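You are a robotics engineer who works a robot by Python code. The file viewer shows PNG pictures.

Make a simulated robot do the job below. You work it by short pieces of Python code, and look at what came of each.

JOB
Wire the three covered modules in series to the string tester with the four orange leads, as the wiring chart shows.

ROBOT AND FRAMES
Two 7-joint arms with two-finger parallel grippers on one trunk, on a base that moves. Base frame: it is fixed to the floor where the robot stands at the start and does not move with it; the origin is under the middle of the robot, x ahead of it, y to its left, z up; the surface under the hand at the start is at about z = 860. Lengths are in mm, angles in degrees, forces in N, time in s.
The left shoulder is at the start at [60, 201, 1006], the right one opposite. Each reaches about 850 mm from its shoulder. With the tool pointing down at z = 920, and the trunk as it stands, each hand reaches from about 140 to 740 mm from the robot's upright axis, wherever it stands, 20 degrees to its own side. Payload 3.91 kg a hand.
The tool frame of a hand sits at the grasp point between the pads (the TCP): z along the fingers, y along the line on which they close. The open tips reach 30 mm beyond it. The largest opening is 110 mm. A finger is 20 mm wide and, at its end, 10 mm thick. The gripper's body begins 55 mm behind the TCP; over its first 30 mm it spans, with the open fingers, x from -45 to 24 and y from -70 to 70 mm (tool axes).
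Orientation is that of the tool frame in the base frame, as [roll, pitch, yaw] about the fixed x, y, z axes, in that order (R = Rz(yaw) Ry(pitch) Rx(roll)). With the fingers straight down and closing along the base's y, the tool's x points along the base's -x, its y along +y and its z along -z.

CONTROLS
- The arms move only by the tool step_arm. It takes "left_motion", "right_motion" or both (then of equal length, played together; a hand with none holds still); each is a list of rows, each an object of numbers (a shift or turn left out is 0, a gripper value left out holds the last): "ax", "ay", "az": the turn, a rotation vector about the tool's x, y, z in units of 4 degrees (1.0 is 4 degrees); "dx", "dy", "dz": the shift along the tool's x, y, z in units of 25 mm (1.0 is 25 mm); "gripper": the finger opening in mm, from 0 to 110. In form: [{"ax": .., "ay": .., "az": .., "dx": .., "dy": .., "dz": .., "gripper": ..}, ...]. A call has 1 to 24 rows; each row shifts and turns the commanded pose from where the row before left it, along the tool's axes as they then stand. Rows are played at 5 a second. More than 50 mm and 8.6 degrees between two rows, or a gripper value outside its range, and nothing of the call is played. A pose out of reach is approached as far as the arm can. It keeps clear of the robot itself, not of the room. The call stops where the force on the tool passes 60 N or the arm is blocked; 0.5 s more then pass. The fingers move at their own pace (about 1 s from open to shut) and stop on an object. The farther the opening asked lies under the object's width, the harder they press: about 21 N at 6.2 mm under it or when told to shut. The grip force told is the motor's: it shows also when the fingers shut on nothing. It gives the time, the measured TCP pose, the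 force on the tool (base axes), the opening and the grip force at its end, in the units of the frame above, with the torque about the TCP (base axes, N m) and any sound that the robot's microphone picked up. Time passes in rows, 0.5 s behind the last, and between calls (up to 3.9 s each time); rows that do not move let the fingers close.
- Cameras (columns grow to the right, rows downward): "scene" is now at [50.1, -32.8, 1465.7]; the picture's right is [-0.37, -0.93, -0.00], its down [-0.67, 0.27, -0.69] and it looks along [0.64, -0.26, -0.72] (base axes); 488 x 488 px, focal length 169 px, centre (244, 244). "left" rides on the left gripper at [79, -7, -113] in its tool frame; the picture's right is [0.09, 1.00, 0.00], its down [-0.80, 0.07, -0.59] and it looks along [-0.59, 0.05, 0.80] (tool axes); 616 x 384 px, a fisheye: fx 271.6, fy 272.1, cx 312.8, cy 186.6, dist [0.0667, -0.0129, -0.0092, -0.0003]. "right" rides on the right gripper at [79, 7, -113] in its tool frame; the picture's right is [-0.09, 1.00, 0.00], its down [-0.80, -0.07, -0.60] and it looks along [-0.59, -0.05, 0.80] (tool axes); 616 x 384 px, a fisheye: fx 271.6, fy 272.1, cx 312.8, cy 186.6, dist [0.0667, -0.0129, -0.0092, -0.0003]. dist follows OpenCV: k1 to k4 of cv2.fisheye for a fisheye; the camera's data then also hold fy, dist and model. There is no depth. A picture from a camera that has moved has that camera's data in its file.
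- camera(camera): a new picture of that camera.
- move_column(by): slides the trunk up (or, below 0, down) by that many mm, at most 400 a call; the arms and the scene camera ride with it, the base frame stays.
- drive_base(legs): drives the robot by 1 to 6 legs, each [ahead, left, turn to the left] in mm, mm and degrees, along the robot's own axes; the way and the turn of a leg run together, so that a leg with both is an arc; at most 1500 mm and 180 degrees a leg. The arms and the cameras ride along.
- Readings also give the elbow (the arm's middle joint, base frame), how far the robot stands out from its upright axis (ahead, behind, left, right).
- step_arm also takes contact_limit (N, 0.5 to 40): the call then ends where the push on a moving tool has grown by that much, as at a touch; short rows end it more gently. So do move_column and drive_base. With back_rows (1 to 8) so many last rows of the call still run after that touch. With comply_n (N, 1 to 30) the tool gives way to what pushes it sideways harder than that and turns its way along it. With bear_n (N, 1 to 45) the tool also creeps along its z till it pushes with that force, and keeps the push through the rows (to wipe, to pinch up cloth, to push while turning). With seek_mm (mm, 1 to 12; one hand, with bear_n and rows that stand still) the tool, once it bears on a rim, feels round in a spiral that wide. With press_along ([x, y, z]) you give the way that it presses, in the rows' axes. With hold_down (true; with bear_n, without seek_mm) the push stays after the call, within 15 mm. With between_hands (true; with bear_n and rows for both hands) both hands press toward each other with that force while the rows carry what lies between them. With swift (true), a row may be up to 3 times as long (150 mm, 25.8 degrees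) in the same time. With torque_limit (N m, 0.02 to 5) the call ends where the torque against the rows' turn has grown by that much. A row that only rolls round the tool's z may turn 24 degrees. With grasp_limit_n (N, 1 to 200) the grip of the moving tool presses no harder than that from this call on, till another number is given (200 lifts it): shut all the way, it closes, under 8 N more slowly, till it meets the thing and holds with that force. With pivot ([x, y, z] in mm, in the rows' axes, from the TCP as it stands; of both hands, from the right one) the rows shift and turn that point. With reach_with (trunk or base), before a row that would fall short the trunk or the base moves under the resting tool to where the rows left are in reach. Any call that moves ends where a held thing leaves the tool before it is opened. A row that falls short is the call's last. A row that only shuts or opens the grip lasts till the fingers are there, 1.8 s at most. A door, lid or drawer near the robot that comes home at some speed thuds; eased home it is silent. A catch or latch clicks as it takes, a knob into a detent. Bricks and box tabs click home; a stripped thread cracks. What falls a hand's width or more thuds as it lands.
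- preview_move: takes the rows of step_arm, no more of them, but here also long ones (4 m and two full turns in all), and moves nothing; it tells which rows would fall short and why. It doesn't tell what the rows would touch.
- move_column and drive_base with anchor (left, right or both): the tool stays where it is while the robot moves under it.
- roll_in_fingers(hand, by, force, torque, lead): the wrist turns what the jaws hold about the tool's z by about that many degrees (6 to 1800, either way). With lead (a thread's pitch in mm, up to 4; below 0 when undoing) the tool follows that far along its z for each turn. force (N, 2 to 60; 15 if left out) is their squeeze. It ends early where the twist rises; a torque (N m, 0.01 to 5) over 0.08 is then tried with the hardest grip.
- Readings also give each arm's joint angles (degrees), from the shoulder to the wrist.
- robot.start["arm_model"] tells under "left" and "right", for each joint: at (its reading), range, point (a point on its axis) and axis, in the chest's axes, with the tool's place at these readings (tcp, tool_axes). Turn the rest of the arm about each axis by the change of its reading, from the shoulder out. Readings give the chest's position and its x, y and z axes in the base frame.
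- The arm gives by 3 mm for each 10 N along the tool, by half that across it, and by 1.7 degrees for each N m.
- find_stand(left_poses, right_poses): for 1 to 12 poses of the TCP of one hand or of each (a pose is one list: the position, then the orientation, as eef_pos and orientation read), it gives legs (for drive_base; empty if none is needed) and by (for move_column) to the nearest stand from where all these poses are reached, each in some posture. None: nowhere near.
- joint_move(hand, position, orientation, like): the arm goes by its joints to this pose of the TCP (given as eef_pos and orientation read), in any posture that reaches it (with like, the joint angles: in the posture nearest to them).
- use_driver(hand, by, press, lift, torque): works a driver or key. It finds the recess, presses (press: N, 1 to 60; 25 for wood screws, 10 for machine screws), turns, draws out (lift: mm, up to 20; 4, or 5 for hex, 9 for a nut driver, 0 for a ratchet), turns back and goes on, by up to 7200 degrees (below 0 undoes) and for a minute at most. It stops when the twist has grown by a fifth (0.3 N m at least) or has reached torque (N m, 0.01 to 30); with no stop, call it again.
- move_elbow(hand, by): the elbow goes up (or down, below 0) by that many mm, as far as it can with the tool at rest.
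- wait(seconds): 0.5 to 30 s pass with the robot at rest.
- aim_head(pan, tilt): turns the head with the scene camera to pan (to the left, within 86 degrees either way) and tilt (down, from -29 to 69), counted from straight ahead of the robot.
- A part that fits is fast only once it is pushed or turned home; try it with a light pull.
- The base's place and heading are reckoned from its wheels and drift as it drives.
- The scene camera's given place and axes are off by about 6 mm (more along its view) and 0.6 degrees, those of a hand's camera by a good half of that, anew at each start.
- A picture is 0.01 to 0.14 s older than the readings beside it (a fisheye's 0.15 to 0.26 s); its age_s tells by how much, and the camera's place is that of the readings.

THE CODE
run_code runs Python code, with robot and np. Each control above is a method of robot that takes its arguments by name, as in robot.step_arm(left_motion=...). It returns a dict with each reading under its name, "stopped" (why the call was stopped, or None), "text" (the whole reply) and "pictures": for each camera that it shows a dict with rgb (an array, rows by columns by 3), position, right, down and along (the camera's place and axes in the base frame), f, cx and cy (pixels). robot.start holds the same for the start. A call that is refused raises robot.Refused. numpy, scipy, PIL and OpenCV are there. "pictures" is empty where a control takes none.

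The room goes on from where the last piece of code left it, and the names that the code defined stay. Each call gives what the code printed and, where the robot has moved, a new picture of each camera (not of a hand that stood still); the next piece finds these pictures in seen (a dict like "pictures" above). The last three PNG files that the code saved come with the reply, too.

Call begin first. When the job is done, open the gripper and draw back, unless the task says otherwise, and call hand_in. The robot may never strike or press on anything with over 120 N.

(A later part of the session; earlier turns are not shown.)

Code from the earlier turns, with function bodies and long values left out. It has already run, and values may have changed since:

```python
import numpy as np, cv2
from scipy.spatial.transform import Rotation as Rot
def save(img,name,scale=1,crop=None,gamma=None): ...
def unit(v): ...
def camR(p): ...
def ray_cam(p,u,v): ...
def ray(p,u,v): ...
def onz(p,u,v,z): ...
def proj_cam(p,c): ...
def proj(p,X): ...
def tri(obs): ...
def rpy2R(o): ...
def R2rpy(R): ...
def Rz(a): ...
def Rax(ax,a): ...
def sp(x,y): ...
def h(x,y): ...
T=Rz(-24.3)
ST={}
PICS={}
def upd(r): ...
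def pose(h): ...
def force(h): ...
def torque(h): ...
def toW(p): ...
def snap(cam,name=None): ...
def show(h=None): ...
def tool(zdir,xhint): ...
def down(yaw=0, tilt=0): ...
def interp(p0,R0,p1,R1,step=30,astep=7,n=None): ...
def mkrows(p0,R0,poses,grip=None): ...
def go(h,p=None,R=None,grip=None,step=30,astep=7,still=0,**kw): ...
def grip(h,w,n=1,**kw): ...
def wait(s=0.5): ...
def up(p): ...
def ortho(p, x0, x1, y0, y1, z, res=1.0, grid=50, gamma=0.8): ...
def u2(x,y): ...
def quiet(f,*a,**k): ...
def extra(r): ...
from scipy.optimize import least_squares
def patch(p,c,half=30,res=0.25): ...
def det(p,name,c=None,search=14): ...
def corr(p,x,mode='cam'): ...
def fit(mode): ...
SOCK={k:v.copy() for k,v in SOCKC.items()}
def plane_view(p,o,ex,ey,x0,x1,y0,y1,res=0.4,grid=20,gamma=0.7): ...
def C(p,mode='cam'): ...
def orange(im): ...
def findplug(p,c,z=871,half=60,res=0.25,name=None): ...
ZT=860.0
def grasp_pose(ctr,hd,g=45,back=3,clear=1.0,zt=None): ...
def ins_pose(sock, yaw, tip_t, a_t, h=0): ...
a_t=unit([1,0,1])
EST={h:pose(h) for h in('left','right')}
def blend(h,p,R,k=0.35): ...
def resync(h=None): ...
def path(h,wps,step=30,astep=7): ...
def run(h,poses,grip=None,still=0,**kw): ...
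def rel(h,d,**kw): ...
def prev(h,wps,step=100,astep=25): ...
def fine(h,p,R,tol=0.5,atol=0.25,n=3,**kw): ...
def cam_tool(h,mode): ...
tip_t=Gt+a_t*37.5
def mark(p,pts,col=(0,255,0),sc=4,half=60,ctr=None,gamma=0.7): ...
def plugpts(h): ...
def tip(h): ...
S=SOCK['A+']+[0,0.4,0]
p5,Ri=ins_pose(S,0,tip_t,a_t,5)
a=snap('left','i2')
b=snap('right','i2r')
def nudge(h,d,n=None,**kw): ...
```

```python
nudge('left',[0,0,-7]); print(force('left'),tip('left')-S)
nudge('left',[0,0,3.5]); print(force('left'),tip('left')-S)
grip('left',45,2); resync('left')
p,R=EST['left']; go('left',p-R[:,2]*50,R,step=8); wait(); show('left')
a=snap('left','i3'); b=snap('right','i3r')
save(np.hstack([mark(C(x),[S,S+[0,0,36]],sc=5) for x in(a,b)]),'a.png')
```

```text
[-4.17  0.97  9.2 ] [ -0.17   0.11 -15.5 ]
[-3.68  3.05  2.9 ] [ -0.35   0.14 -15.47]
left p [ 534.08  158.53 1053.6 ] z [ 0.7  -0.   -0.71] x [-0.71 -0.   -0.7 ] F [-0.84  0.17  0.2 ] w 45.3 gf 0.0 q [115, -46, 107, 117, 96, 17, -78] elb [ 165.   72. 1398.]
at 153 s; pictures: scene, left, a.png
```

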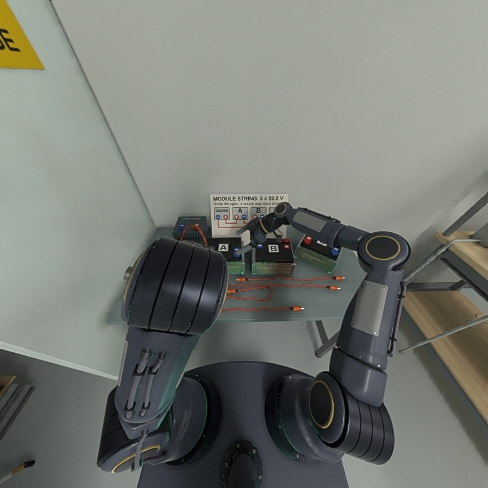

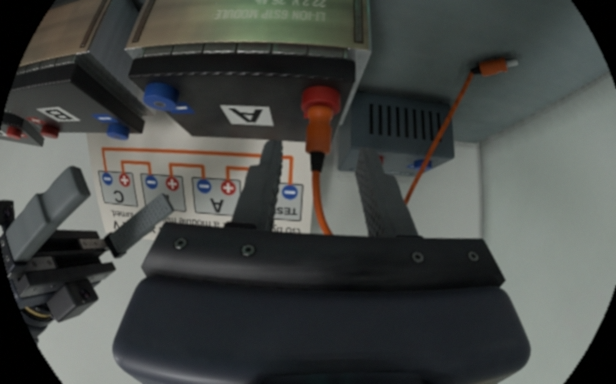

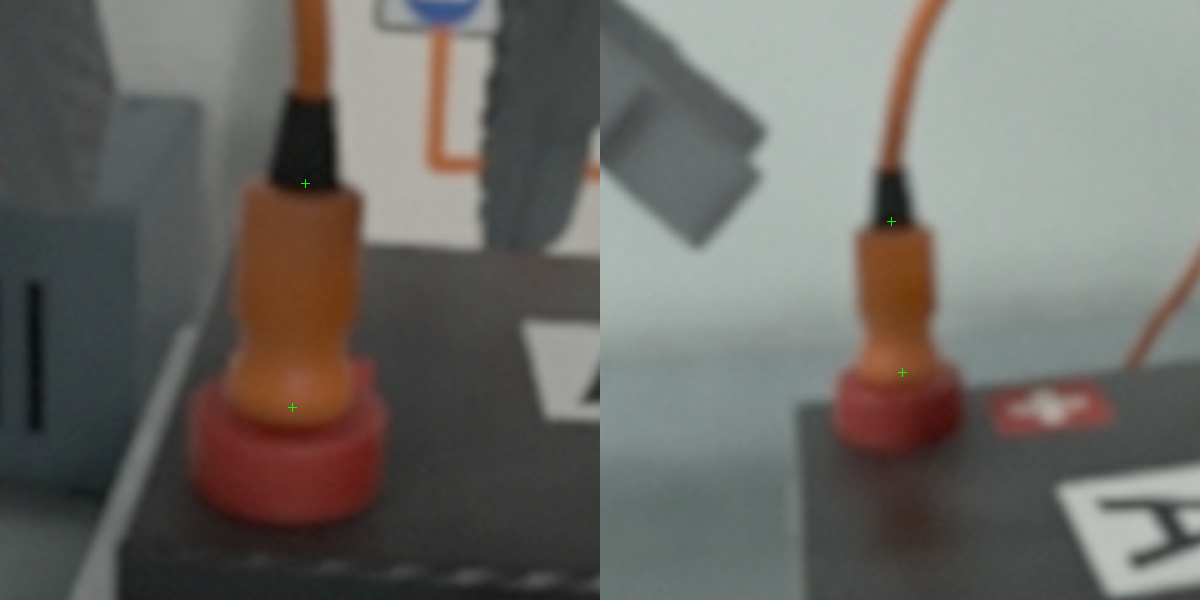

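```python
AM=robot.start['arm_model']
def fk(h,q):
    m=AM[h]; Rc=np.eye(3); tc=np.zeros(3); pts=[]
    for i in range(7):
        pt=np.array(m['point'][i]); ax=unit(m['axis'][i])
        pts.append(Rc@pt+tc)
        Ri=Rot.from_rotvec(ax*np.radians(q[i]-m['at'][i])).as_matrix()
        tc=Rc@(pt-Ri@pt)+tc; Rc=Rc@Ri
    tcp=Rc@np.array(m['tcp'])+tc; R=Rc@np.array(m['tool_axes']).T
    Cc=T.T@np.array(ST['chest axes']).T; oc=T.T@np.array(ST['chest position'])
    A=Cc if abs(Cc[0,1])<0.1 else T.T@np.array(ST['chest axes'])
    return oc+A@tcp,A@R,[oc+A@x for x in pts]
def ik(h,p,R,q0,w=0.02):
    rng=np.array(AM[h]['range'])
    def res(q):
        pp,RR,_=fk(h,q)
        return np.concatenate([pp-p,3*np.degrees(Rot.from_matrix(R.T@RR).as_rotvec()),w*(q-q0)])
    s=least_squares(res,np.clip(q0,rng[:,0]+3,rng[:,1]-3),bounds=(rng[:,0]+2,rng[:,1]-2))
    return s.x,np.linalg.norm(res(s.x)[:6])
def Q(h): return np.array(ST[h+'_joint angles'])
go('right',[500,-150,1130],down(60,40)); go('right',[430,-330,1130],down(0,0))
go('left',[470,170,1120],down(0,35),step=20); go('left',[430,200,1200],down(0,0),step=20); wait(); show()
for h_ in('left','right'): print(fk(h_,Q(h_))[0],fk(h_,Q(h_))[2][3])
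q1,e=ik('left',np.array([430,200,1200.]),down(0,0),np.array([-25,15,-20,90,-10,80,15.])); print(q1,e)
for t in np.linspace(0,1,9):
    pp,RR,pts=fk('left',Q('left')*(1-t)+q1*t); print(pp.round(),RR[:,2],pts[3].round(),pts[5].round())
```

```text
left p [ 429.19  199.82 1197.3 ] z [ 0. -0. -1.] x [-1.  0. -0.] F [ 0.21 -0.23  0.8 ] w 45.3 gf 0.2 q [111, -48, 79, 87, 30, 91, -28] elb [ 149.   57. 1397.]
right p [ 428.05 -331.52 1129.  ] z [ 0. -0. -1.] x [-1. -0.  0.] F [-0.98 -0.01  1.5 ] w 109.7 gf 0.1 q [22, 12, 19, 92, -25, 77, 2] elb [ 124. -339. 1409.]
[ 428.11  201.9  1199.61] [ 151.68   56.38 1397.92]
[ 427.01 -329.22 1131.35] [ 123.23 -339.58 1408.05]
[-29.86  13.17 -17.68  86.34 -15.65  85.7   14.54] 0.0013807381978030693
[ 428.  202. 1200.] [ 0. -0. -1.] [ 152.   56. 1398.] [ 428.  202. 1405.]
[ 393.  204. 1275.] [ 0.19 -0.01 -0.98] [  74.   83. 1422.] [ 355.  206. 1476.]
[ 360.  223. 1319.] [ 0.31 -0.08 -0.95] [  16.  131. 1434.] [ 298.  239. 1514.]
[ 343.  250. 1334.] [ 0.35 -0.17 -0.92] [ -15.  191. 1435.] [ 270.  284. 1523.]
[ 346.  272. 1323.] [ 0.33 -0.25 -0.91] [ -16.  250. 1432.] [ 277.  322. 1510.]
[ 365.  278. 1295.] [ 0.26 -0.29 -0.92] [   9.  295. 1427.] [ 312.  337. 1484.]
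[ 390.  265. 1260.] [ 0.15 -0.27 -0.95] [  49.  316. 1424.] [ 360.  320. 1455.]
[ 414.  236. 1226.] [ 0.05 -0.17 -0.98] [  94.  310. 1425.] [ 403.  272. 1427.]
[ 430.  200. 1200.] [ 0.  0. -1.] [ 129.  278. 1428.] [ 430.  200. 1405.]
at 161 s; pictures: scene, right, left
```

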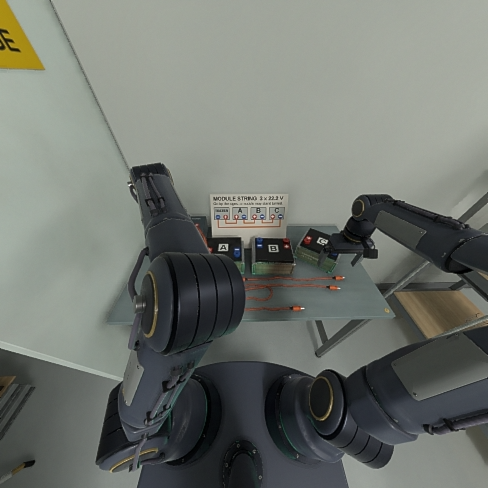

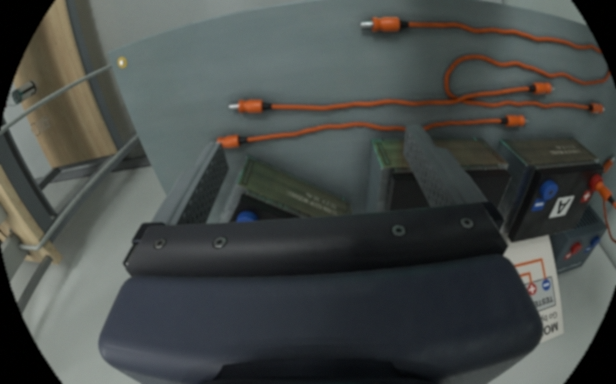

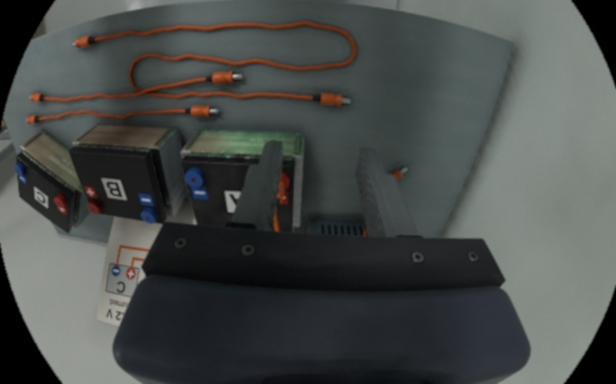

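```python
def jmove(h,p,R,like):
    r=upd(robot.joint_move(hand=h,position=(T@np.array(p,float)).tolist(),orientation=R2rpy(T@R).tolist(),like=[float(x) for x in like])); extra(r); resync(); return r
jmove('left',[430,200,1200],down(0,0),q1); show('left')
go('left',[560,380,1190],down(0,0),grip=110); go('left',[600,380,1130],down(0,10)); wait(); show('left')
a=snap('left','p1c')
save(up(a),'a.png',2,gamma=0.7)
findplug(C(a),[630,380],z=869.5,name='b.png')
c=snap('scene'); save(c['rgb'],'c.png',5,crop=(100,170,320,340),gamma=0.8)
```

```text
left p [ 431.14  200.37 1200.1 ] z [-0. -0. -1.] x [-1.  0.  0.] F [0.63 0.06 0.1 ] w 45.3 gf 0.1 q [-29, 13, -16, 86, -16, 86, 14] elb [ 128.  280. 1428.]
left p [ 600.67  378.96 1131.8 ] z [ 0.17  0.   -0.98] x [-0.98  0.   -0.17] F [-0.03  0.31  0.6 ] w 110.2 gf 0.2 q [0, 37, -21, 54, -4, 76, -17] elb [ 263.  295. 1355.]
plug ctr [635.69 377.88] heading 137.8 len 38.2 wid 20.9
at 170 s; pictures: scene, left, a.png, b.png, c.png
```

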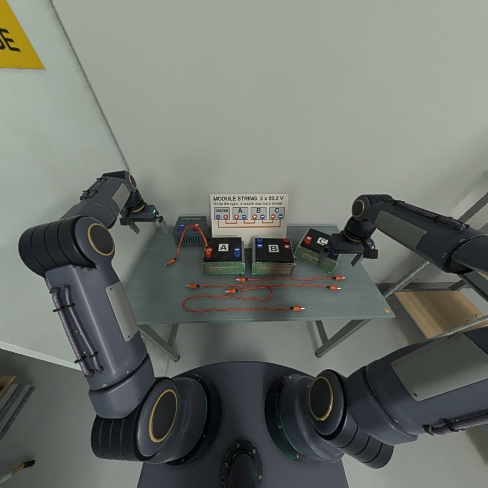

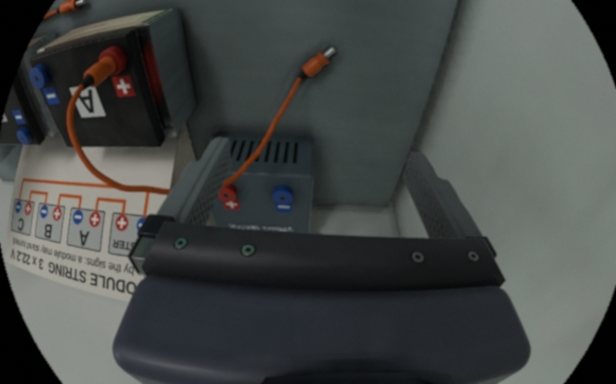

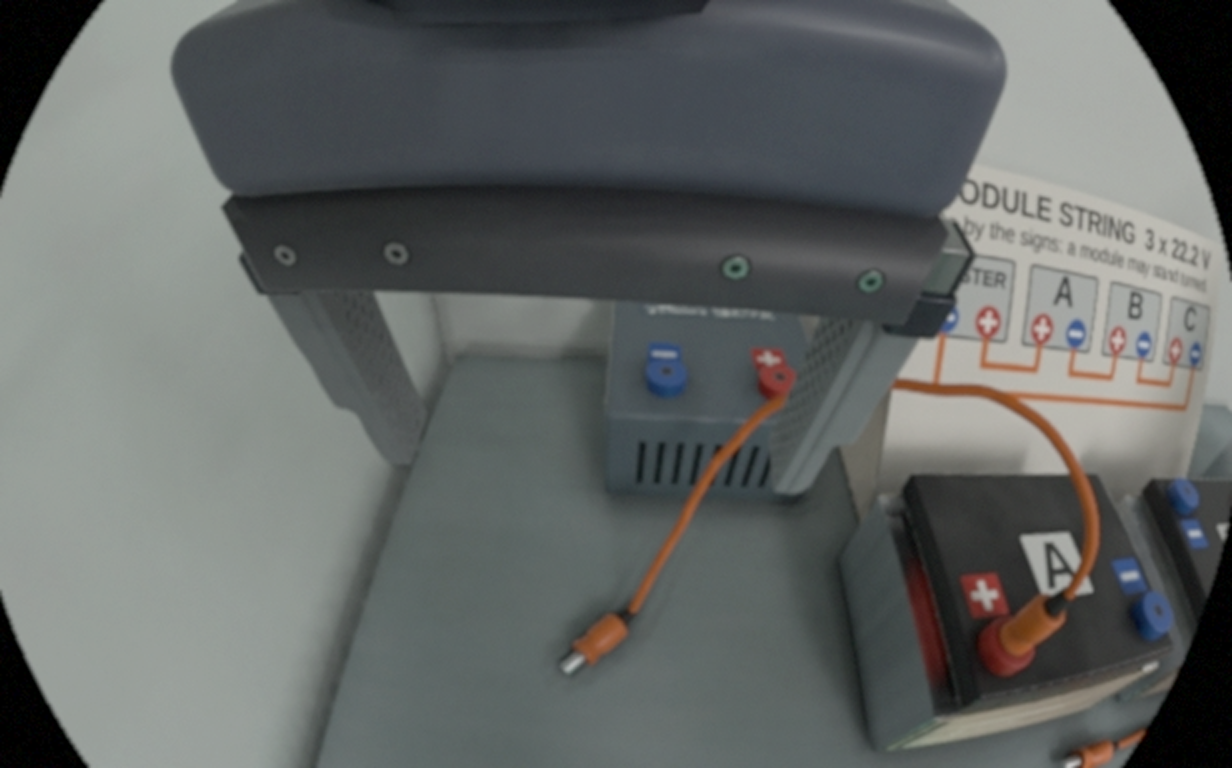

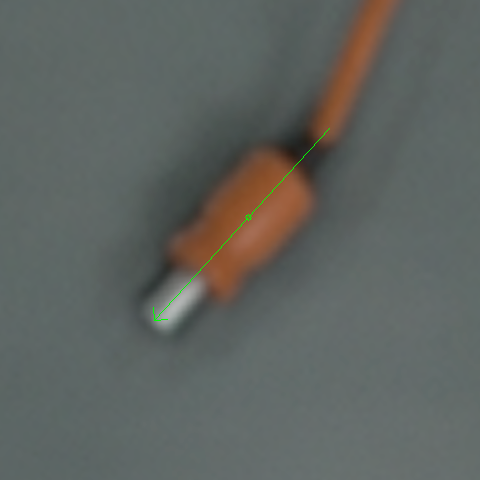

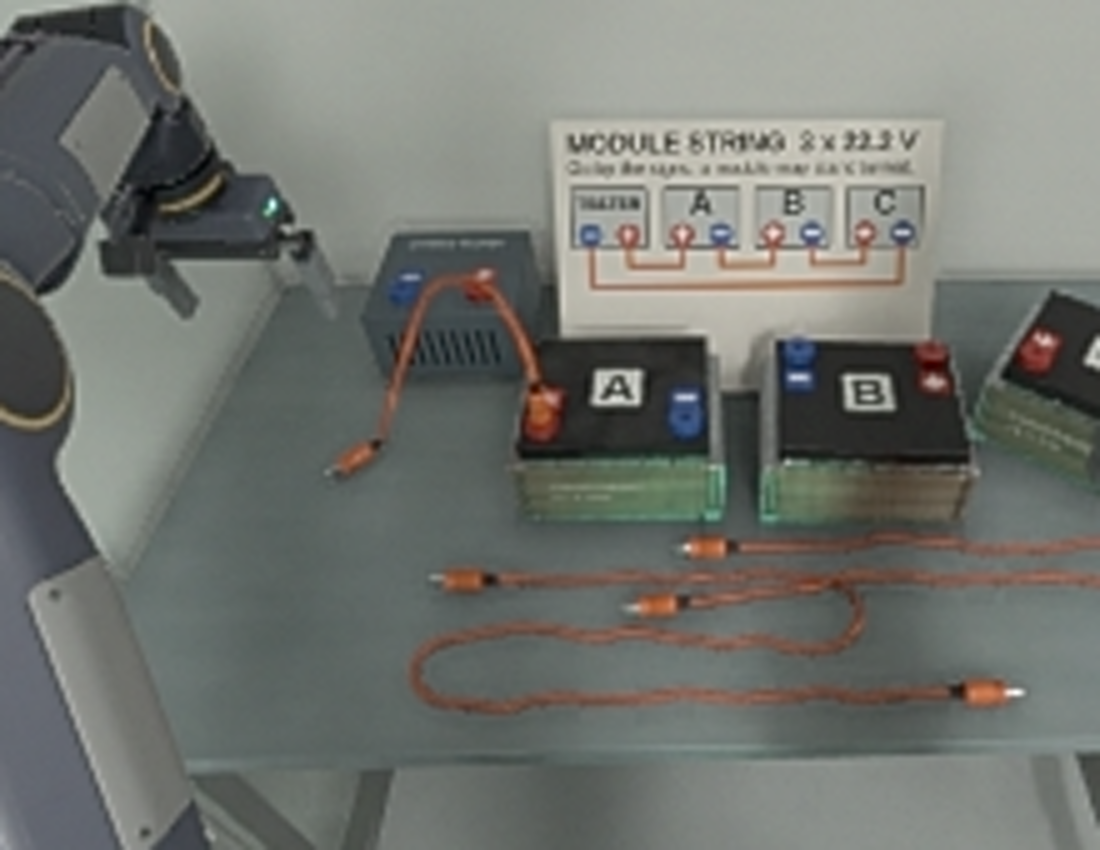

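```python
go('left',[540,380,1120],down(20,15)); go('left',[570,345,985],down(45,25),step=15); wait(); show('left')
a=snap('left','p1d')
save(up(a),'a.png',2,gamma=0.7)
findplug(C(a),[636,378],z=869.5,name='b.png')
```

```text
left p [569.15 344.76 986.  ] z [ 0.3  0.3 -0.9] x [-0.64 -0.64 -0.43] F [-0.29 -0.57 -0.1 ] w 110.2 gf 0.0 q [-20, 42, -42, 91, -14, 31, 45] elb [ 275.  212. 1368.]
plug ctr [635.39 376.58] heading 142.4 len 37.9 wid 27.6
at 174 s; pictures: scene, left, a.png, b.png
```

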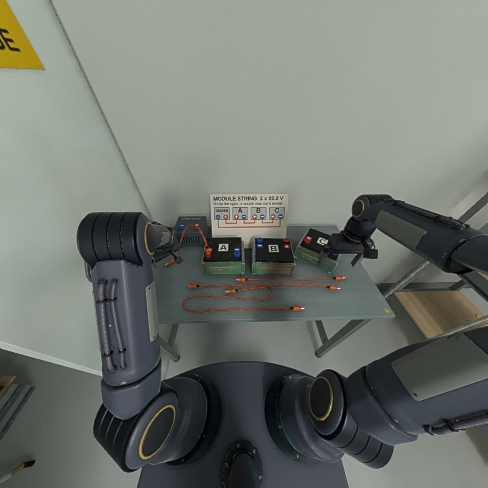

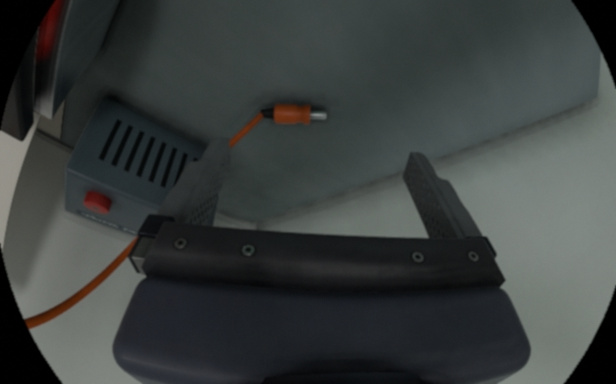

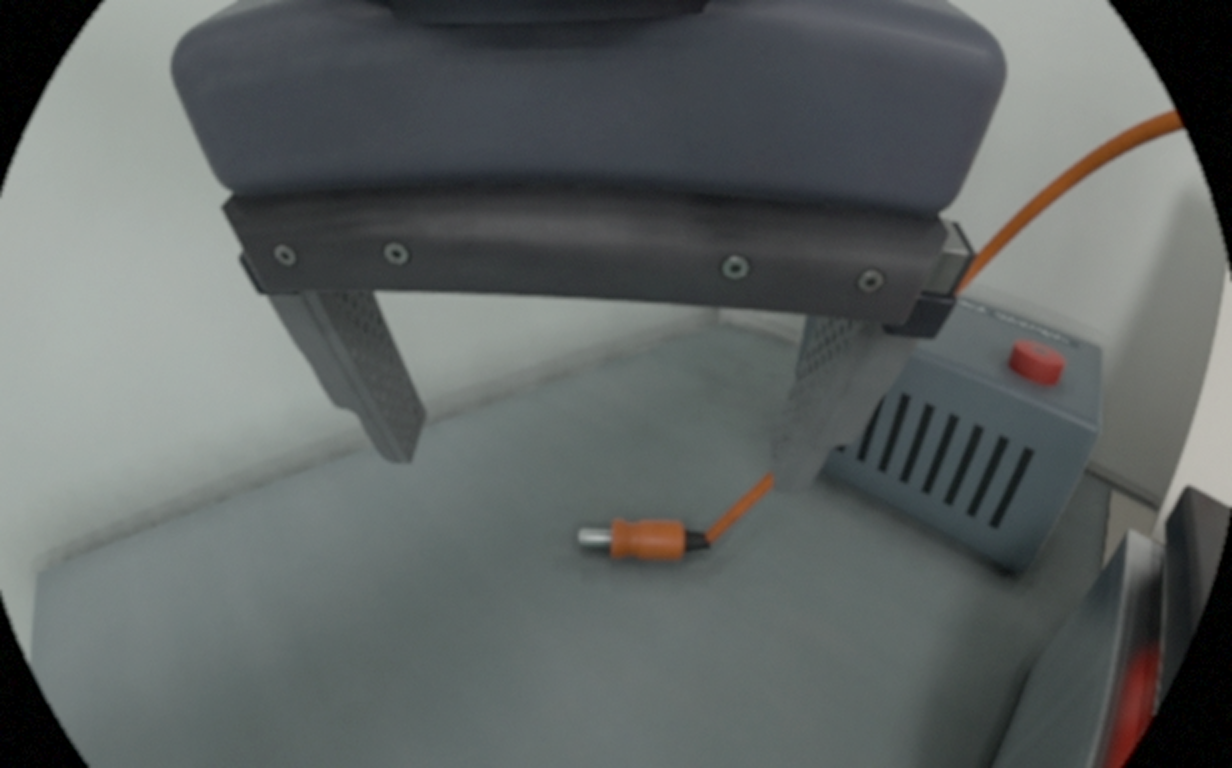

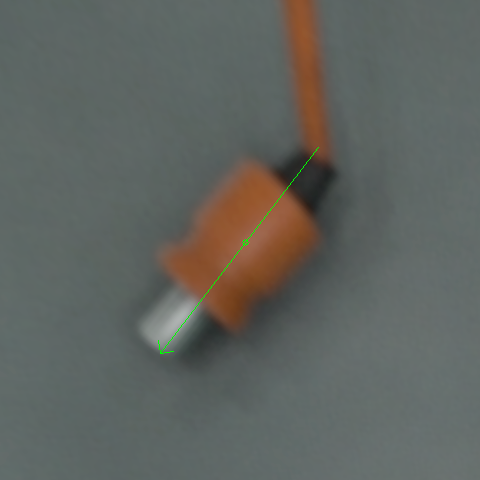

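```python
def grasp_pose(ctr,hd,g=45,back=3,clear=1.0,zt=None):
    zt=ZT if zt is None else zt
    R=down(hd+180,-g); a=np.array([np.cos(np.radians(hd)),np.sin(np.radians(hd)),0])
    u=R.T@np.array([0,0,1.]); at=R.T@a
    hgt=9.5-clear; gr=np.radians(g)
    t0=-hgt*np.tan(gr); t1=min(hgt/np.tan(gr) if g>0.1 else 1e9,(20-hgt*np.sin(gr))/np.cos(gr))
    Gt=np.array([-10,0,30.])+u*hgt+at*(t0+t1)/2
    G=np.array([ctr[0],ctr[1],zt+9.5])-a*back
    return G-R@Gt,R,Gt
for g in(0,15,30,45): print(grasp_pose([0,0],0,g)[2])
pg,Rg,_=grasp_pose([635.5,377.3],138,0)
prev('left',[([560,390,1050],down(10,10)),([610,400,1020],Rg),(pg+[0,0,40],Rg),(pg,Rg),grasp_pose([570,390],55,0)[:2],grasp_pose([570,390],55,45)[:2]],step=80,astep=20)
go('left',[560,390,1050],down(10,10),grip=45); go('left',[615,395,1000],Rg); fine('left',pg+[0,0,35],Rg); wait(); show('left')
a=snap('left','p1e'); fp=findplug(C(a),[636,378],z=869.5,name='b.png')
```

```text
[ 0.  -0.  21.5]
[-0.   -0.   23.88]
[-1.5  -0.   25.09]
[-3.99 -0.   23.99]
16 rows: every row is in reach
err [ 0.52  0.88 -0.4 ] [-0.1  0.1 -0.2]
left p [638.29 376.08 925.4 ] z [-0.  0. -1.] x [-0.75  0.67  0.  ] F [-0.35  0.28  0.4 ] w 45.2 gf 0.1 q [12, 60, -8, 45, -14, 70, -53] elb [ 348.  315. 1238.]
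plug ctr [638.44 376.33] heading 137.5 len 38.4 wid 19.6
at 181 s; pictures: scene, left, b.png
```

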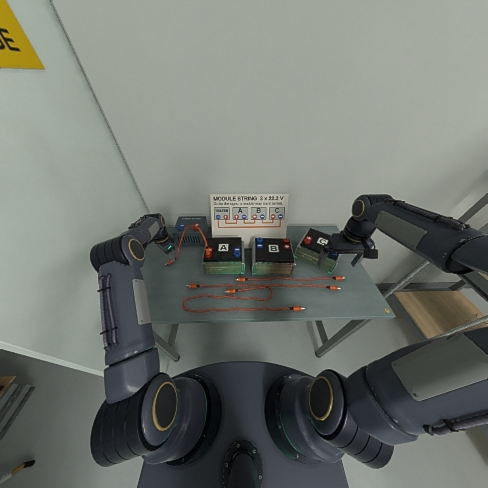

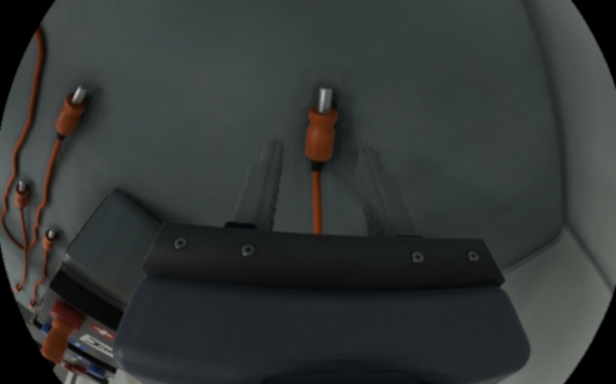

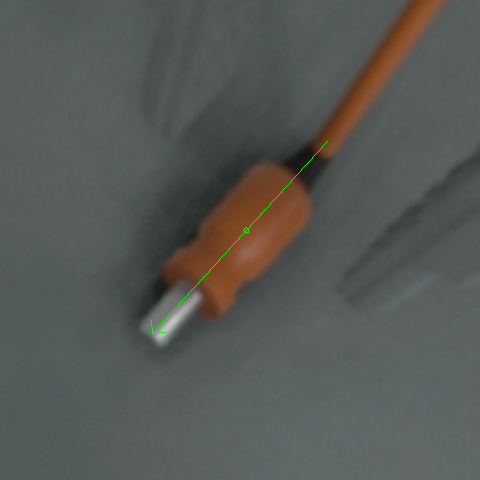

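```python
pg,Rg,_=grasp_pose([637.3,376.8],137.7,0,clear=1.5)
r=go('left',pg,Rg,step=3,contact_limit=4); show('left')
grip('left',0,3); show('left')
rel('left',[0,0,4],step=2)
p2,R2,_=grasp_pose([575,390],55,0,clear=5.5)
r=go('left',p2,R2,step=6,astep=4,contact_limit=6); show('left')
c=snap('scene'); save(c['rgb'],'c.png',5,crop=(100,170,320,340),gamma=0.8)
```

```text
left p [638.14 374.7  892.9 ] z [-0. -0. -1.] x [-0.74  0.67 -0.  ] F [-0.46 -0.21 -0.2 ] w 45.2 gf 0.1 q [14, 64, -7, 45, -14, 67, -54] elb [ 355.  319. 1220.]
left p [638.37 374.92 893.1 ] z [-0. -0. -1.] x [-0.74  0.67  0.  ] F [ 0.4  -0.15  2.2 ] w 17.6 gf 21.3 q [14, 64, -7, 44, -14, 67, -54] elb [ 357.  322. 1220.]
left p [572.24 388.95 897.  ] z [ 0. -0. -1.] x [ 0.57  0.82 -0.  ] F [-0.69  0.56  0.  ] w 17.6 gf 20.8 q [23, 52, 8, 67, -29, 58, -129] elb [ 308.  373. 1265.]
at 190 s; pictures: scene, left, c.png
```

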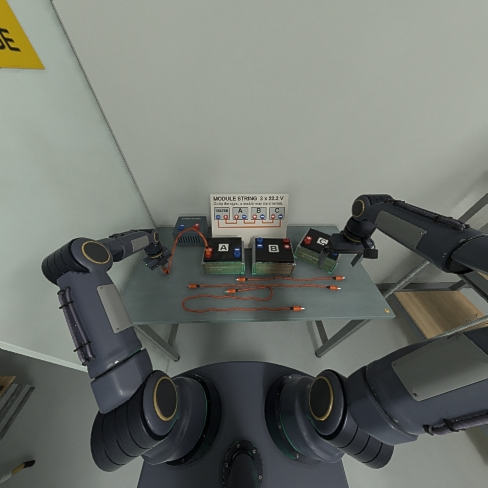

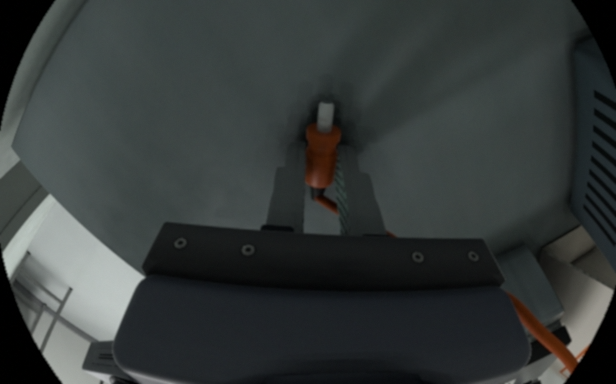

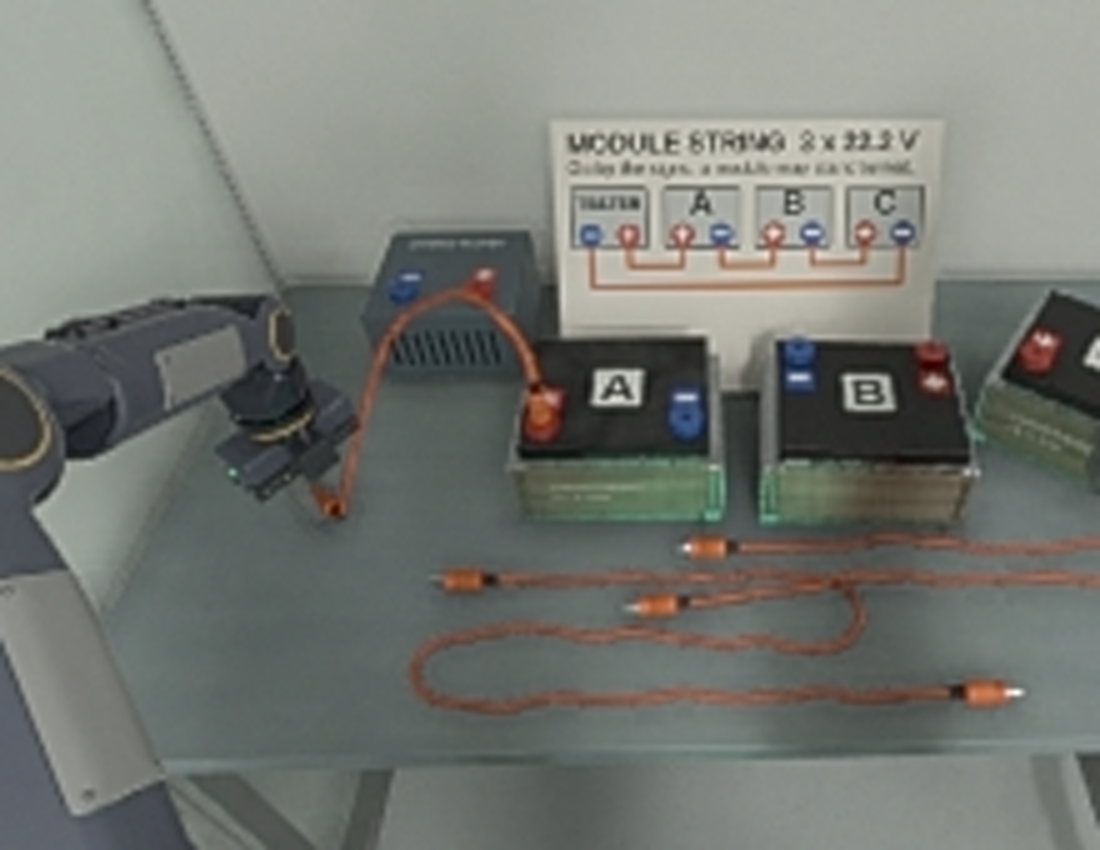

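```python
pc_=EST['left'][0][:2]+3*np.array([np.cos(np.radians(55)),np.sin(np.radians(55))]); print(pc_)
go('left',grasp_pose(pc_,55,0,clear=1.8)[0],None,step=1.5,contact_limit=4)
grip('left',25,2); show('left')
poses=[grasp_pose(pc_,55,g,clear=2.0)[:2] for g in np.arange(3,31,3)]
r=run('left',poses,contact_limit=4); wait(); show('left')
a=snap('left','p1f'); fp=findplug(C(a),pc_,z=869.5,name='b.png')
c=snap('scene'); save(c['rgb'],'c.png',5,crop=(100,170,320,340),gamma=0.8)
```

```text
[574.64 390.49]
left p [572.41 388.58 892.7 ] z [-0. -0. -1.] x [ 0.57  0.82 -0.  ] F [-0.36 -0.16  0.6 ] w 24.9 gf 0.1 q [24, 52, 7, 67, -30, 58, -129] elb [ 307.  372. 1263.]
left p [566.03 380.11 891.2 ] z [ 0.29  0.41 -0.86] x [0.5  0.71 0.5 ] F [ 0.3   0.79 -0.1 ] w 24.7 gf 0.0 q [-3, 49, -23, 91, -59, 26, -86] elb [ 316.  266. 1315.]
plug ctr [575.34 391.3 ] heading 56.7 len 36.4 wid 19.6
at 196 s; pictures: scene, left, b.png, c.png
```

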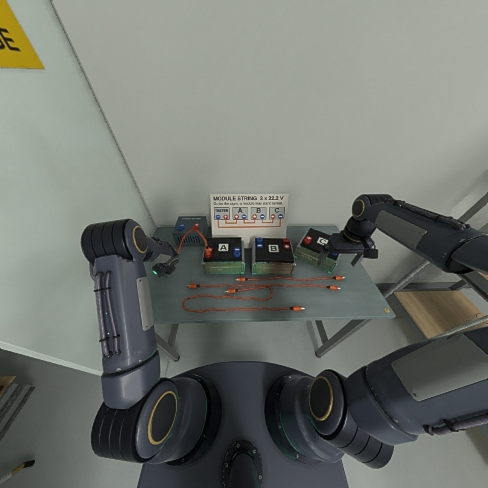

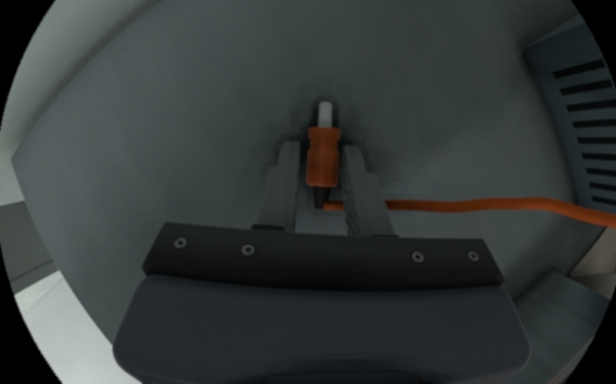

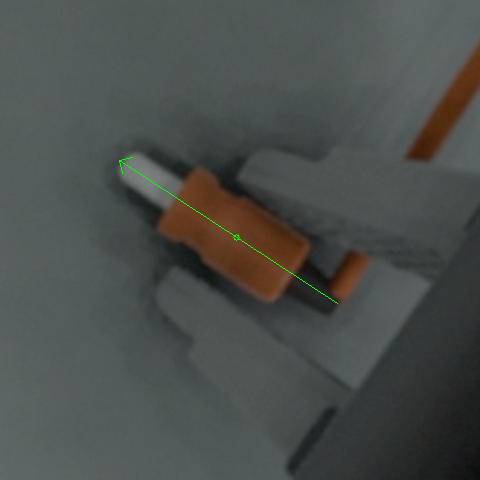

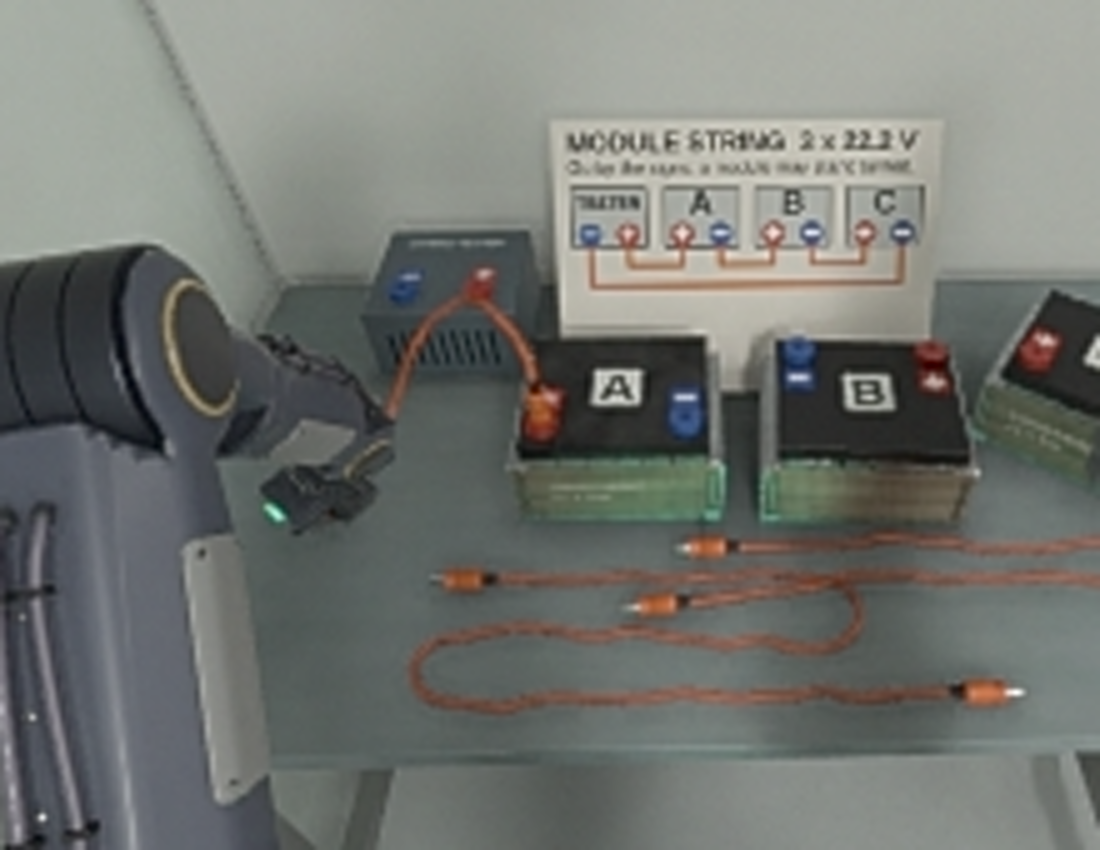

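```python
pc_=np.array([575.2,391.0])
poses=[grasp_pose(pc_,55.5,g,clear=2.0)[:2] for g in np.arange(33,43,3)]
r=run('left',poses,contact_limit=4); show('left')
r=rel('left',[0,0,-6],step=1,contact_limit=2.5); show('left')
rel('left',[0,0,0.8])
a=snap('left','p1g'); fp=findplug(C(a),pc_,z=869.5,name='b.png')
grip('left',0,3); show('left')
a=snap('left','g2'); Rgrasp=EST['left'][1].copy()
rel('left',[0,0,25],step=6); wait(); b=snap('left','g2b'); show('left')
save(np.hstack([x['rgb'][80:240,250:390] for x in(a,b)]),'a.png',4,gamma=0.7)
```

```text
left p [564.85 375.18 890.8 ] z [ 0.38  0.55 -0.74] x [0.42 0.61 0.67] F [-0.11  0.5   0.5 ] w 24.7 gf 0.1 q [-20, 59, -45, 97, -76, 15, -54] elb [ 336.  166. 1299.]
  >> stopped in row 5 (left hand): the force on the tool changed by as much as was asked; the commanded pose now lies on the row's line, as far along as the tool got
left p [566.13 375.76 888.4 ] z [ 0.38  0.55 -0.74] x [0.42 0.61 0.67] F [0.02 0.45 1.4 ] w 24.7 gf 0.2 q [-20, 60, -45, 96, -76, 15, -54] elb [ 338.  165. 1299.]
STOPPED stopped in row 5 (left hand): the force on the tool changed by as much as was asked; the commanded pose now lies on the row's line, as far along as the tool got
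plug ctr [577.61 393.8 ] heading 58.4 len 37.1 wid 19.2
left p [566.86 373.9  889.5 ] z [ 0.38  0.55 -0.74] x [0.42 0.61 0.67] F [-0.54 -0.02 -1.  ] w 18.0 gf 21.2 q [-20, 60, -45, 96, -76, 16, -55] elb [ 337.  167. 1297.]
left p [565.51 375.92 914.9 ] z [ 0.38  0.55 -0.74] x [0.42 0.61 0.67] F [ 0.01 -0.76  0.1 ] w 17.9 gf 21.0 q [-19, 54, -42, 97, -73, 19, -61] elb [ 320.  181. 1322.]
at 202 s; pictures: scene, left, b.png, a.png
```

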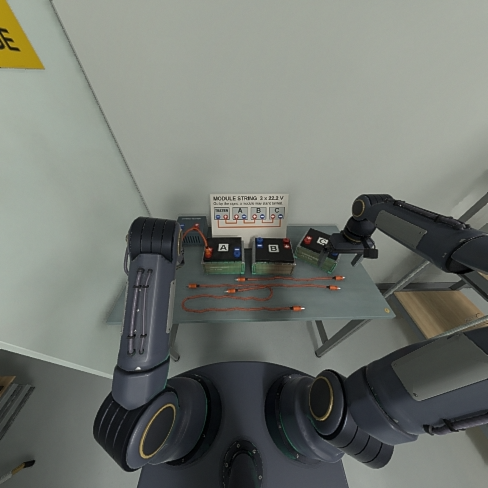

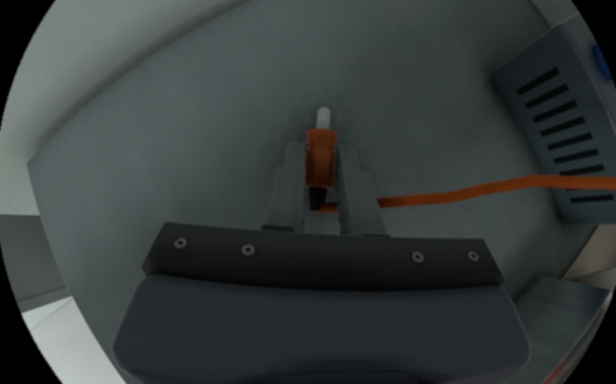

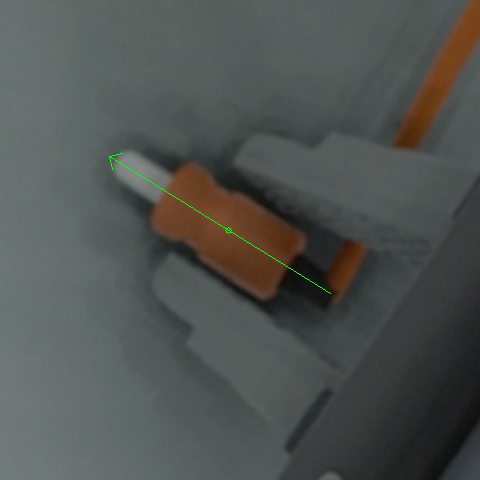

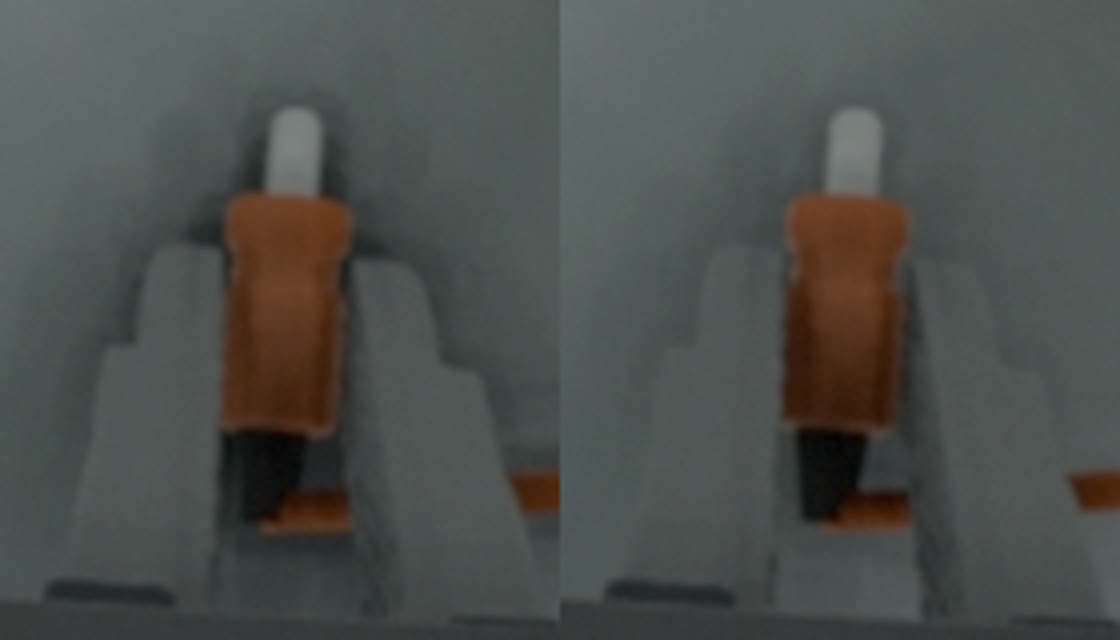

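```python
HELD={}
def inhand(h,pic,g,name=None,hgt=8.7):
    ct=cam_tool(h,'cam'); ct['rgb']=pic['rgb']
    R=down(180,-g)       # tool orientation in a frame where the plug lies along +X at z=0
    Gt=np.array([-10,0,30.])+(R.T@[0,0,1.])*hgt
    q=dict(ct); q['position']=R@(ct['position']-Gt)
    for k in('right','down','along'): q[k]=R@ct[k]
    c,hd=findplug(q,[5,0],z=0,name=name)
    a=np.array([np.cos(np.radians(hd)),np.sin(np.radians(hd)),0])
    HELD[h]=(Gt+R.T@(c+a*34.4),R.T@a); print('tip_t',HELD[h][0],'a_t',HELD[h][1]); return HELD[h]
def ins_pose(sock,yaw,tip_t,a_t,h=0):
    beta=np.degrees(np.arctan2(a_t[0],a_t[2])); R=down(yaw,beta)
    v=R@a_t; ax=np.cross(v,[0,0,-1.]); 
    if np.linalg.norm(ax)>1e-9: R=Rot.from_rotvec(unit(ax)*np.arcsin(np.linalg.norm(ax))).as_matrix()@R
    return np.array(sock,float)+[0,0,h]-R@tip_t,R
def tip(h):
    p,R=pose(h); return p+R@HELD[h][0]
def plugpts(h):
    p,R=EST[h]; t,a=HELD[h]; return [p+R@(t-a*s_) for s_ in(0,16,52)]
inhand('left',PICS['g1b'],45,'a.png'); print(tip_t)
inhand('left',PICS['g2b'],42,'b.png')
pT,RT=ins_pose(SOCK['T+'],-25,*HELD['left'],25); print(pT,RT[:,2])
prev('left',[([600,385,970],down(-110,-10)),([640,370,1020],down(-50,0)),([700,330,1060],down(-25,35)),(pT,RT),(pT-[0,0,45],RT)],step=60,astep=15)
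```

```text
plug ctr [ 4.98 -0.04] heading 2.9 len 36.5 wid 16.8
tip_t [23.96 -1.69 51.66] a_t [ 0.71 -0.05  0.71]
[22.53  0.   50.51]
plug ctr [ 7.34 -0.38] heading 1.4 len 36.8 wid 17.2
tip_t [26.83 -0.47 51.46] a_t [ 0.74 -0.02  0.67]
[ 778.29  269.18 1050.98] [ 0.68 -0.3  -0.67]
14 rows: every row is in reach
at 202 s; pictures: scene, a.png, b.png
```

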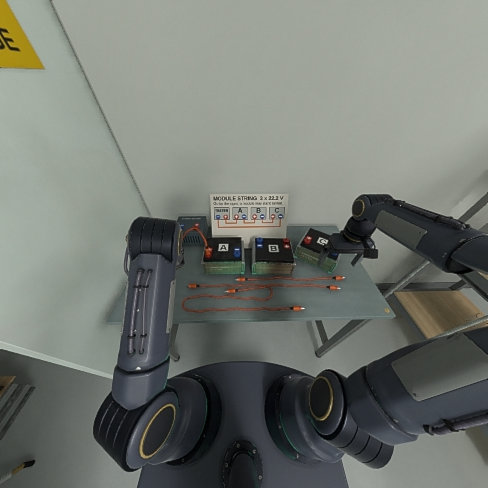

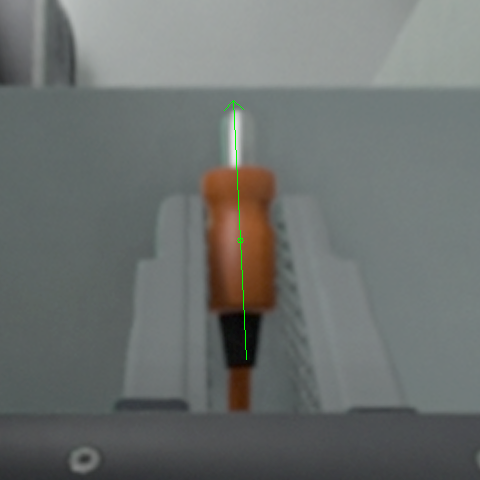

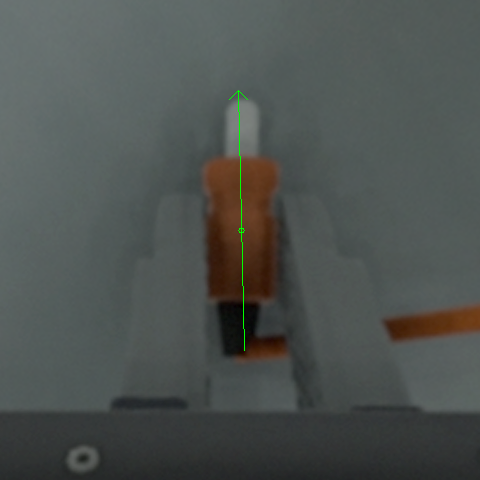

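```python
def inhand(h,pic,g,name=None,hgt=8.7):
    ct=cam_tool(h,'cam'); ct['rgb']=pic['rgb']
    R=down(180,-g)
    Gt=np.array([-10,0,30.])+(R.T@[0,0,1.])*hgt
    q=dict(ct); q['position']=R@(ct['position']-Gt)
    for k in('right','down','along'): q[k]=R@ct[k]
    im,xs,ys=patch(q,np.array([5,0,0.]),50,0.25)
    f=im.astype(np.float32); o=f[...,0]-f[...,2]
    mid=abs(ys)<5; prof=o[:,mid].mean(1); th=0.5*np.percentile(prof[(xs>-5)&(xs<15)],50)
    i0=np.argmin(abs(xs-5)); i=i0
    while prof[i]>th and i>0: i-=1
    j=i0
    while prof[j]>th and j<len(xs)-1: j+=1
    xf,xr=xs[i],xs[j]
    def edges(v,sel):
        v=v*sel; t=0.5*np.percentile(v[abs(ys)<3],50); k=np.nonzero(v>t)[0]; return (ys[k[0]]+ys[k[-1]])/2,ys[k[0]]-ys[k[-1]]
    yc,wc=edges(o[(xs<xf-2)&(xs>xf-5)].mean(0),abs(ys)<14)
    gr=f.mean(2)[(xs<xr-3)&(xs>xr-8)].mean(0); ref=np.percentile(gr[abs(ys)<9],85)
    yb,wb=edges(np.maximum(ref-gr,0),abs(ys)<7.5)
    a=unit([xf-3.5-(xr-5.5),yc-yb,0]); tp=np.array([xf-3.5,yc,0])+a*18.5
    print('front %.1f rear %.1f collar y %.1f (w %.1f) boot y %.1f (w %.1f) yaw %.1f'%(xf,xr,yc,wc,yb,wb,np.degrees(np.arctan2(a[1],a[0]))))
    HELD[h]=(Gt+R.T@tp,R.T@a); print('tip_t',HELD[h][0],'a_t',HELD[h][1])
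    if name:
        oo=(255*(im/255.)**0.7).astype(np.uint8); px=lambda q:(int((ys[0]-q[1])/0.25),int((xs[0]-q[0])/0.25))
        cv2.line(oo,px(tp),px(tp-a*62),(0,255,0),1); save(oo,name)
    return HELD[h]
inhand('left',PICS['g1b'],45,'a.png'); inhand('left',PICS['g2b'],42,'b.png')
run('left',path('left',[([600,385,970],down(-110,-10)),([640,370,1020],down(-50,0))],12,4),contact_limit=8); show('left')
c=snap('scene'); save(c['rgb'],'c.png',5,crop=(100,170,320,340),gamma=0.8)
```

```text
front 23.5 rear -11.2 collar y 0.8 (w 17.0) boot y 0.0 (w 10.0) yaw 1.2
tip_t [23.37 -1.13 51.07] a_t [ 0.71 -0.02  0.71]
front 26.2 rear -10.0 collar y -0.2 (w 18.0) boot y 0.5 (w 9.5) yaw -1.1
tip_t [26.47  0.61 51.13] a_t [0.74 0.02 0.67]
left p [ 640.33  370.09 1019.7 ] z [-0. -0. -1.] x [-0.64  0.77 -0.  ] F [1.26 0.13 0.  ] w 17.9 gf 20.6 q [9, 55, -9, 39, -12, 82, -62] elb [ 336.  307. 1273.]
at 209 s; pictures: scene, left, a.png, b.png, c.png
```

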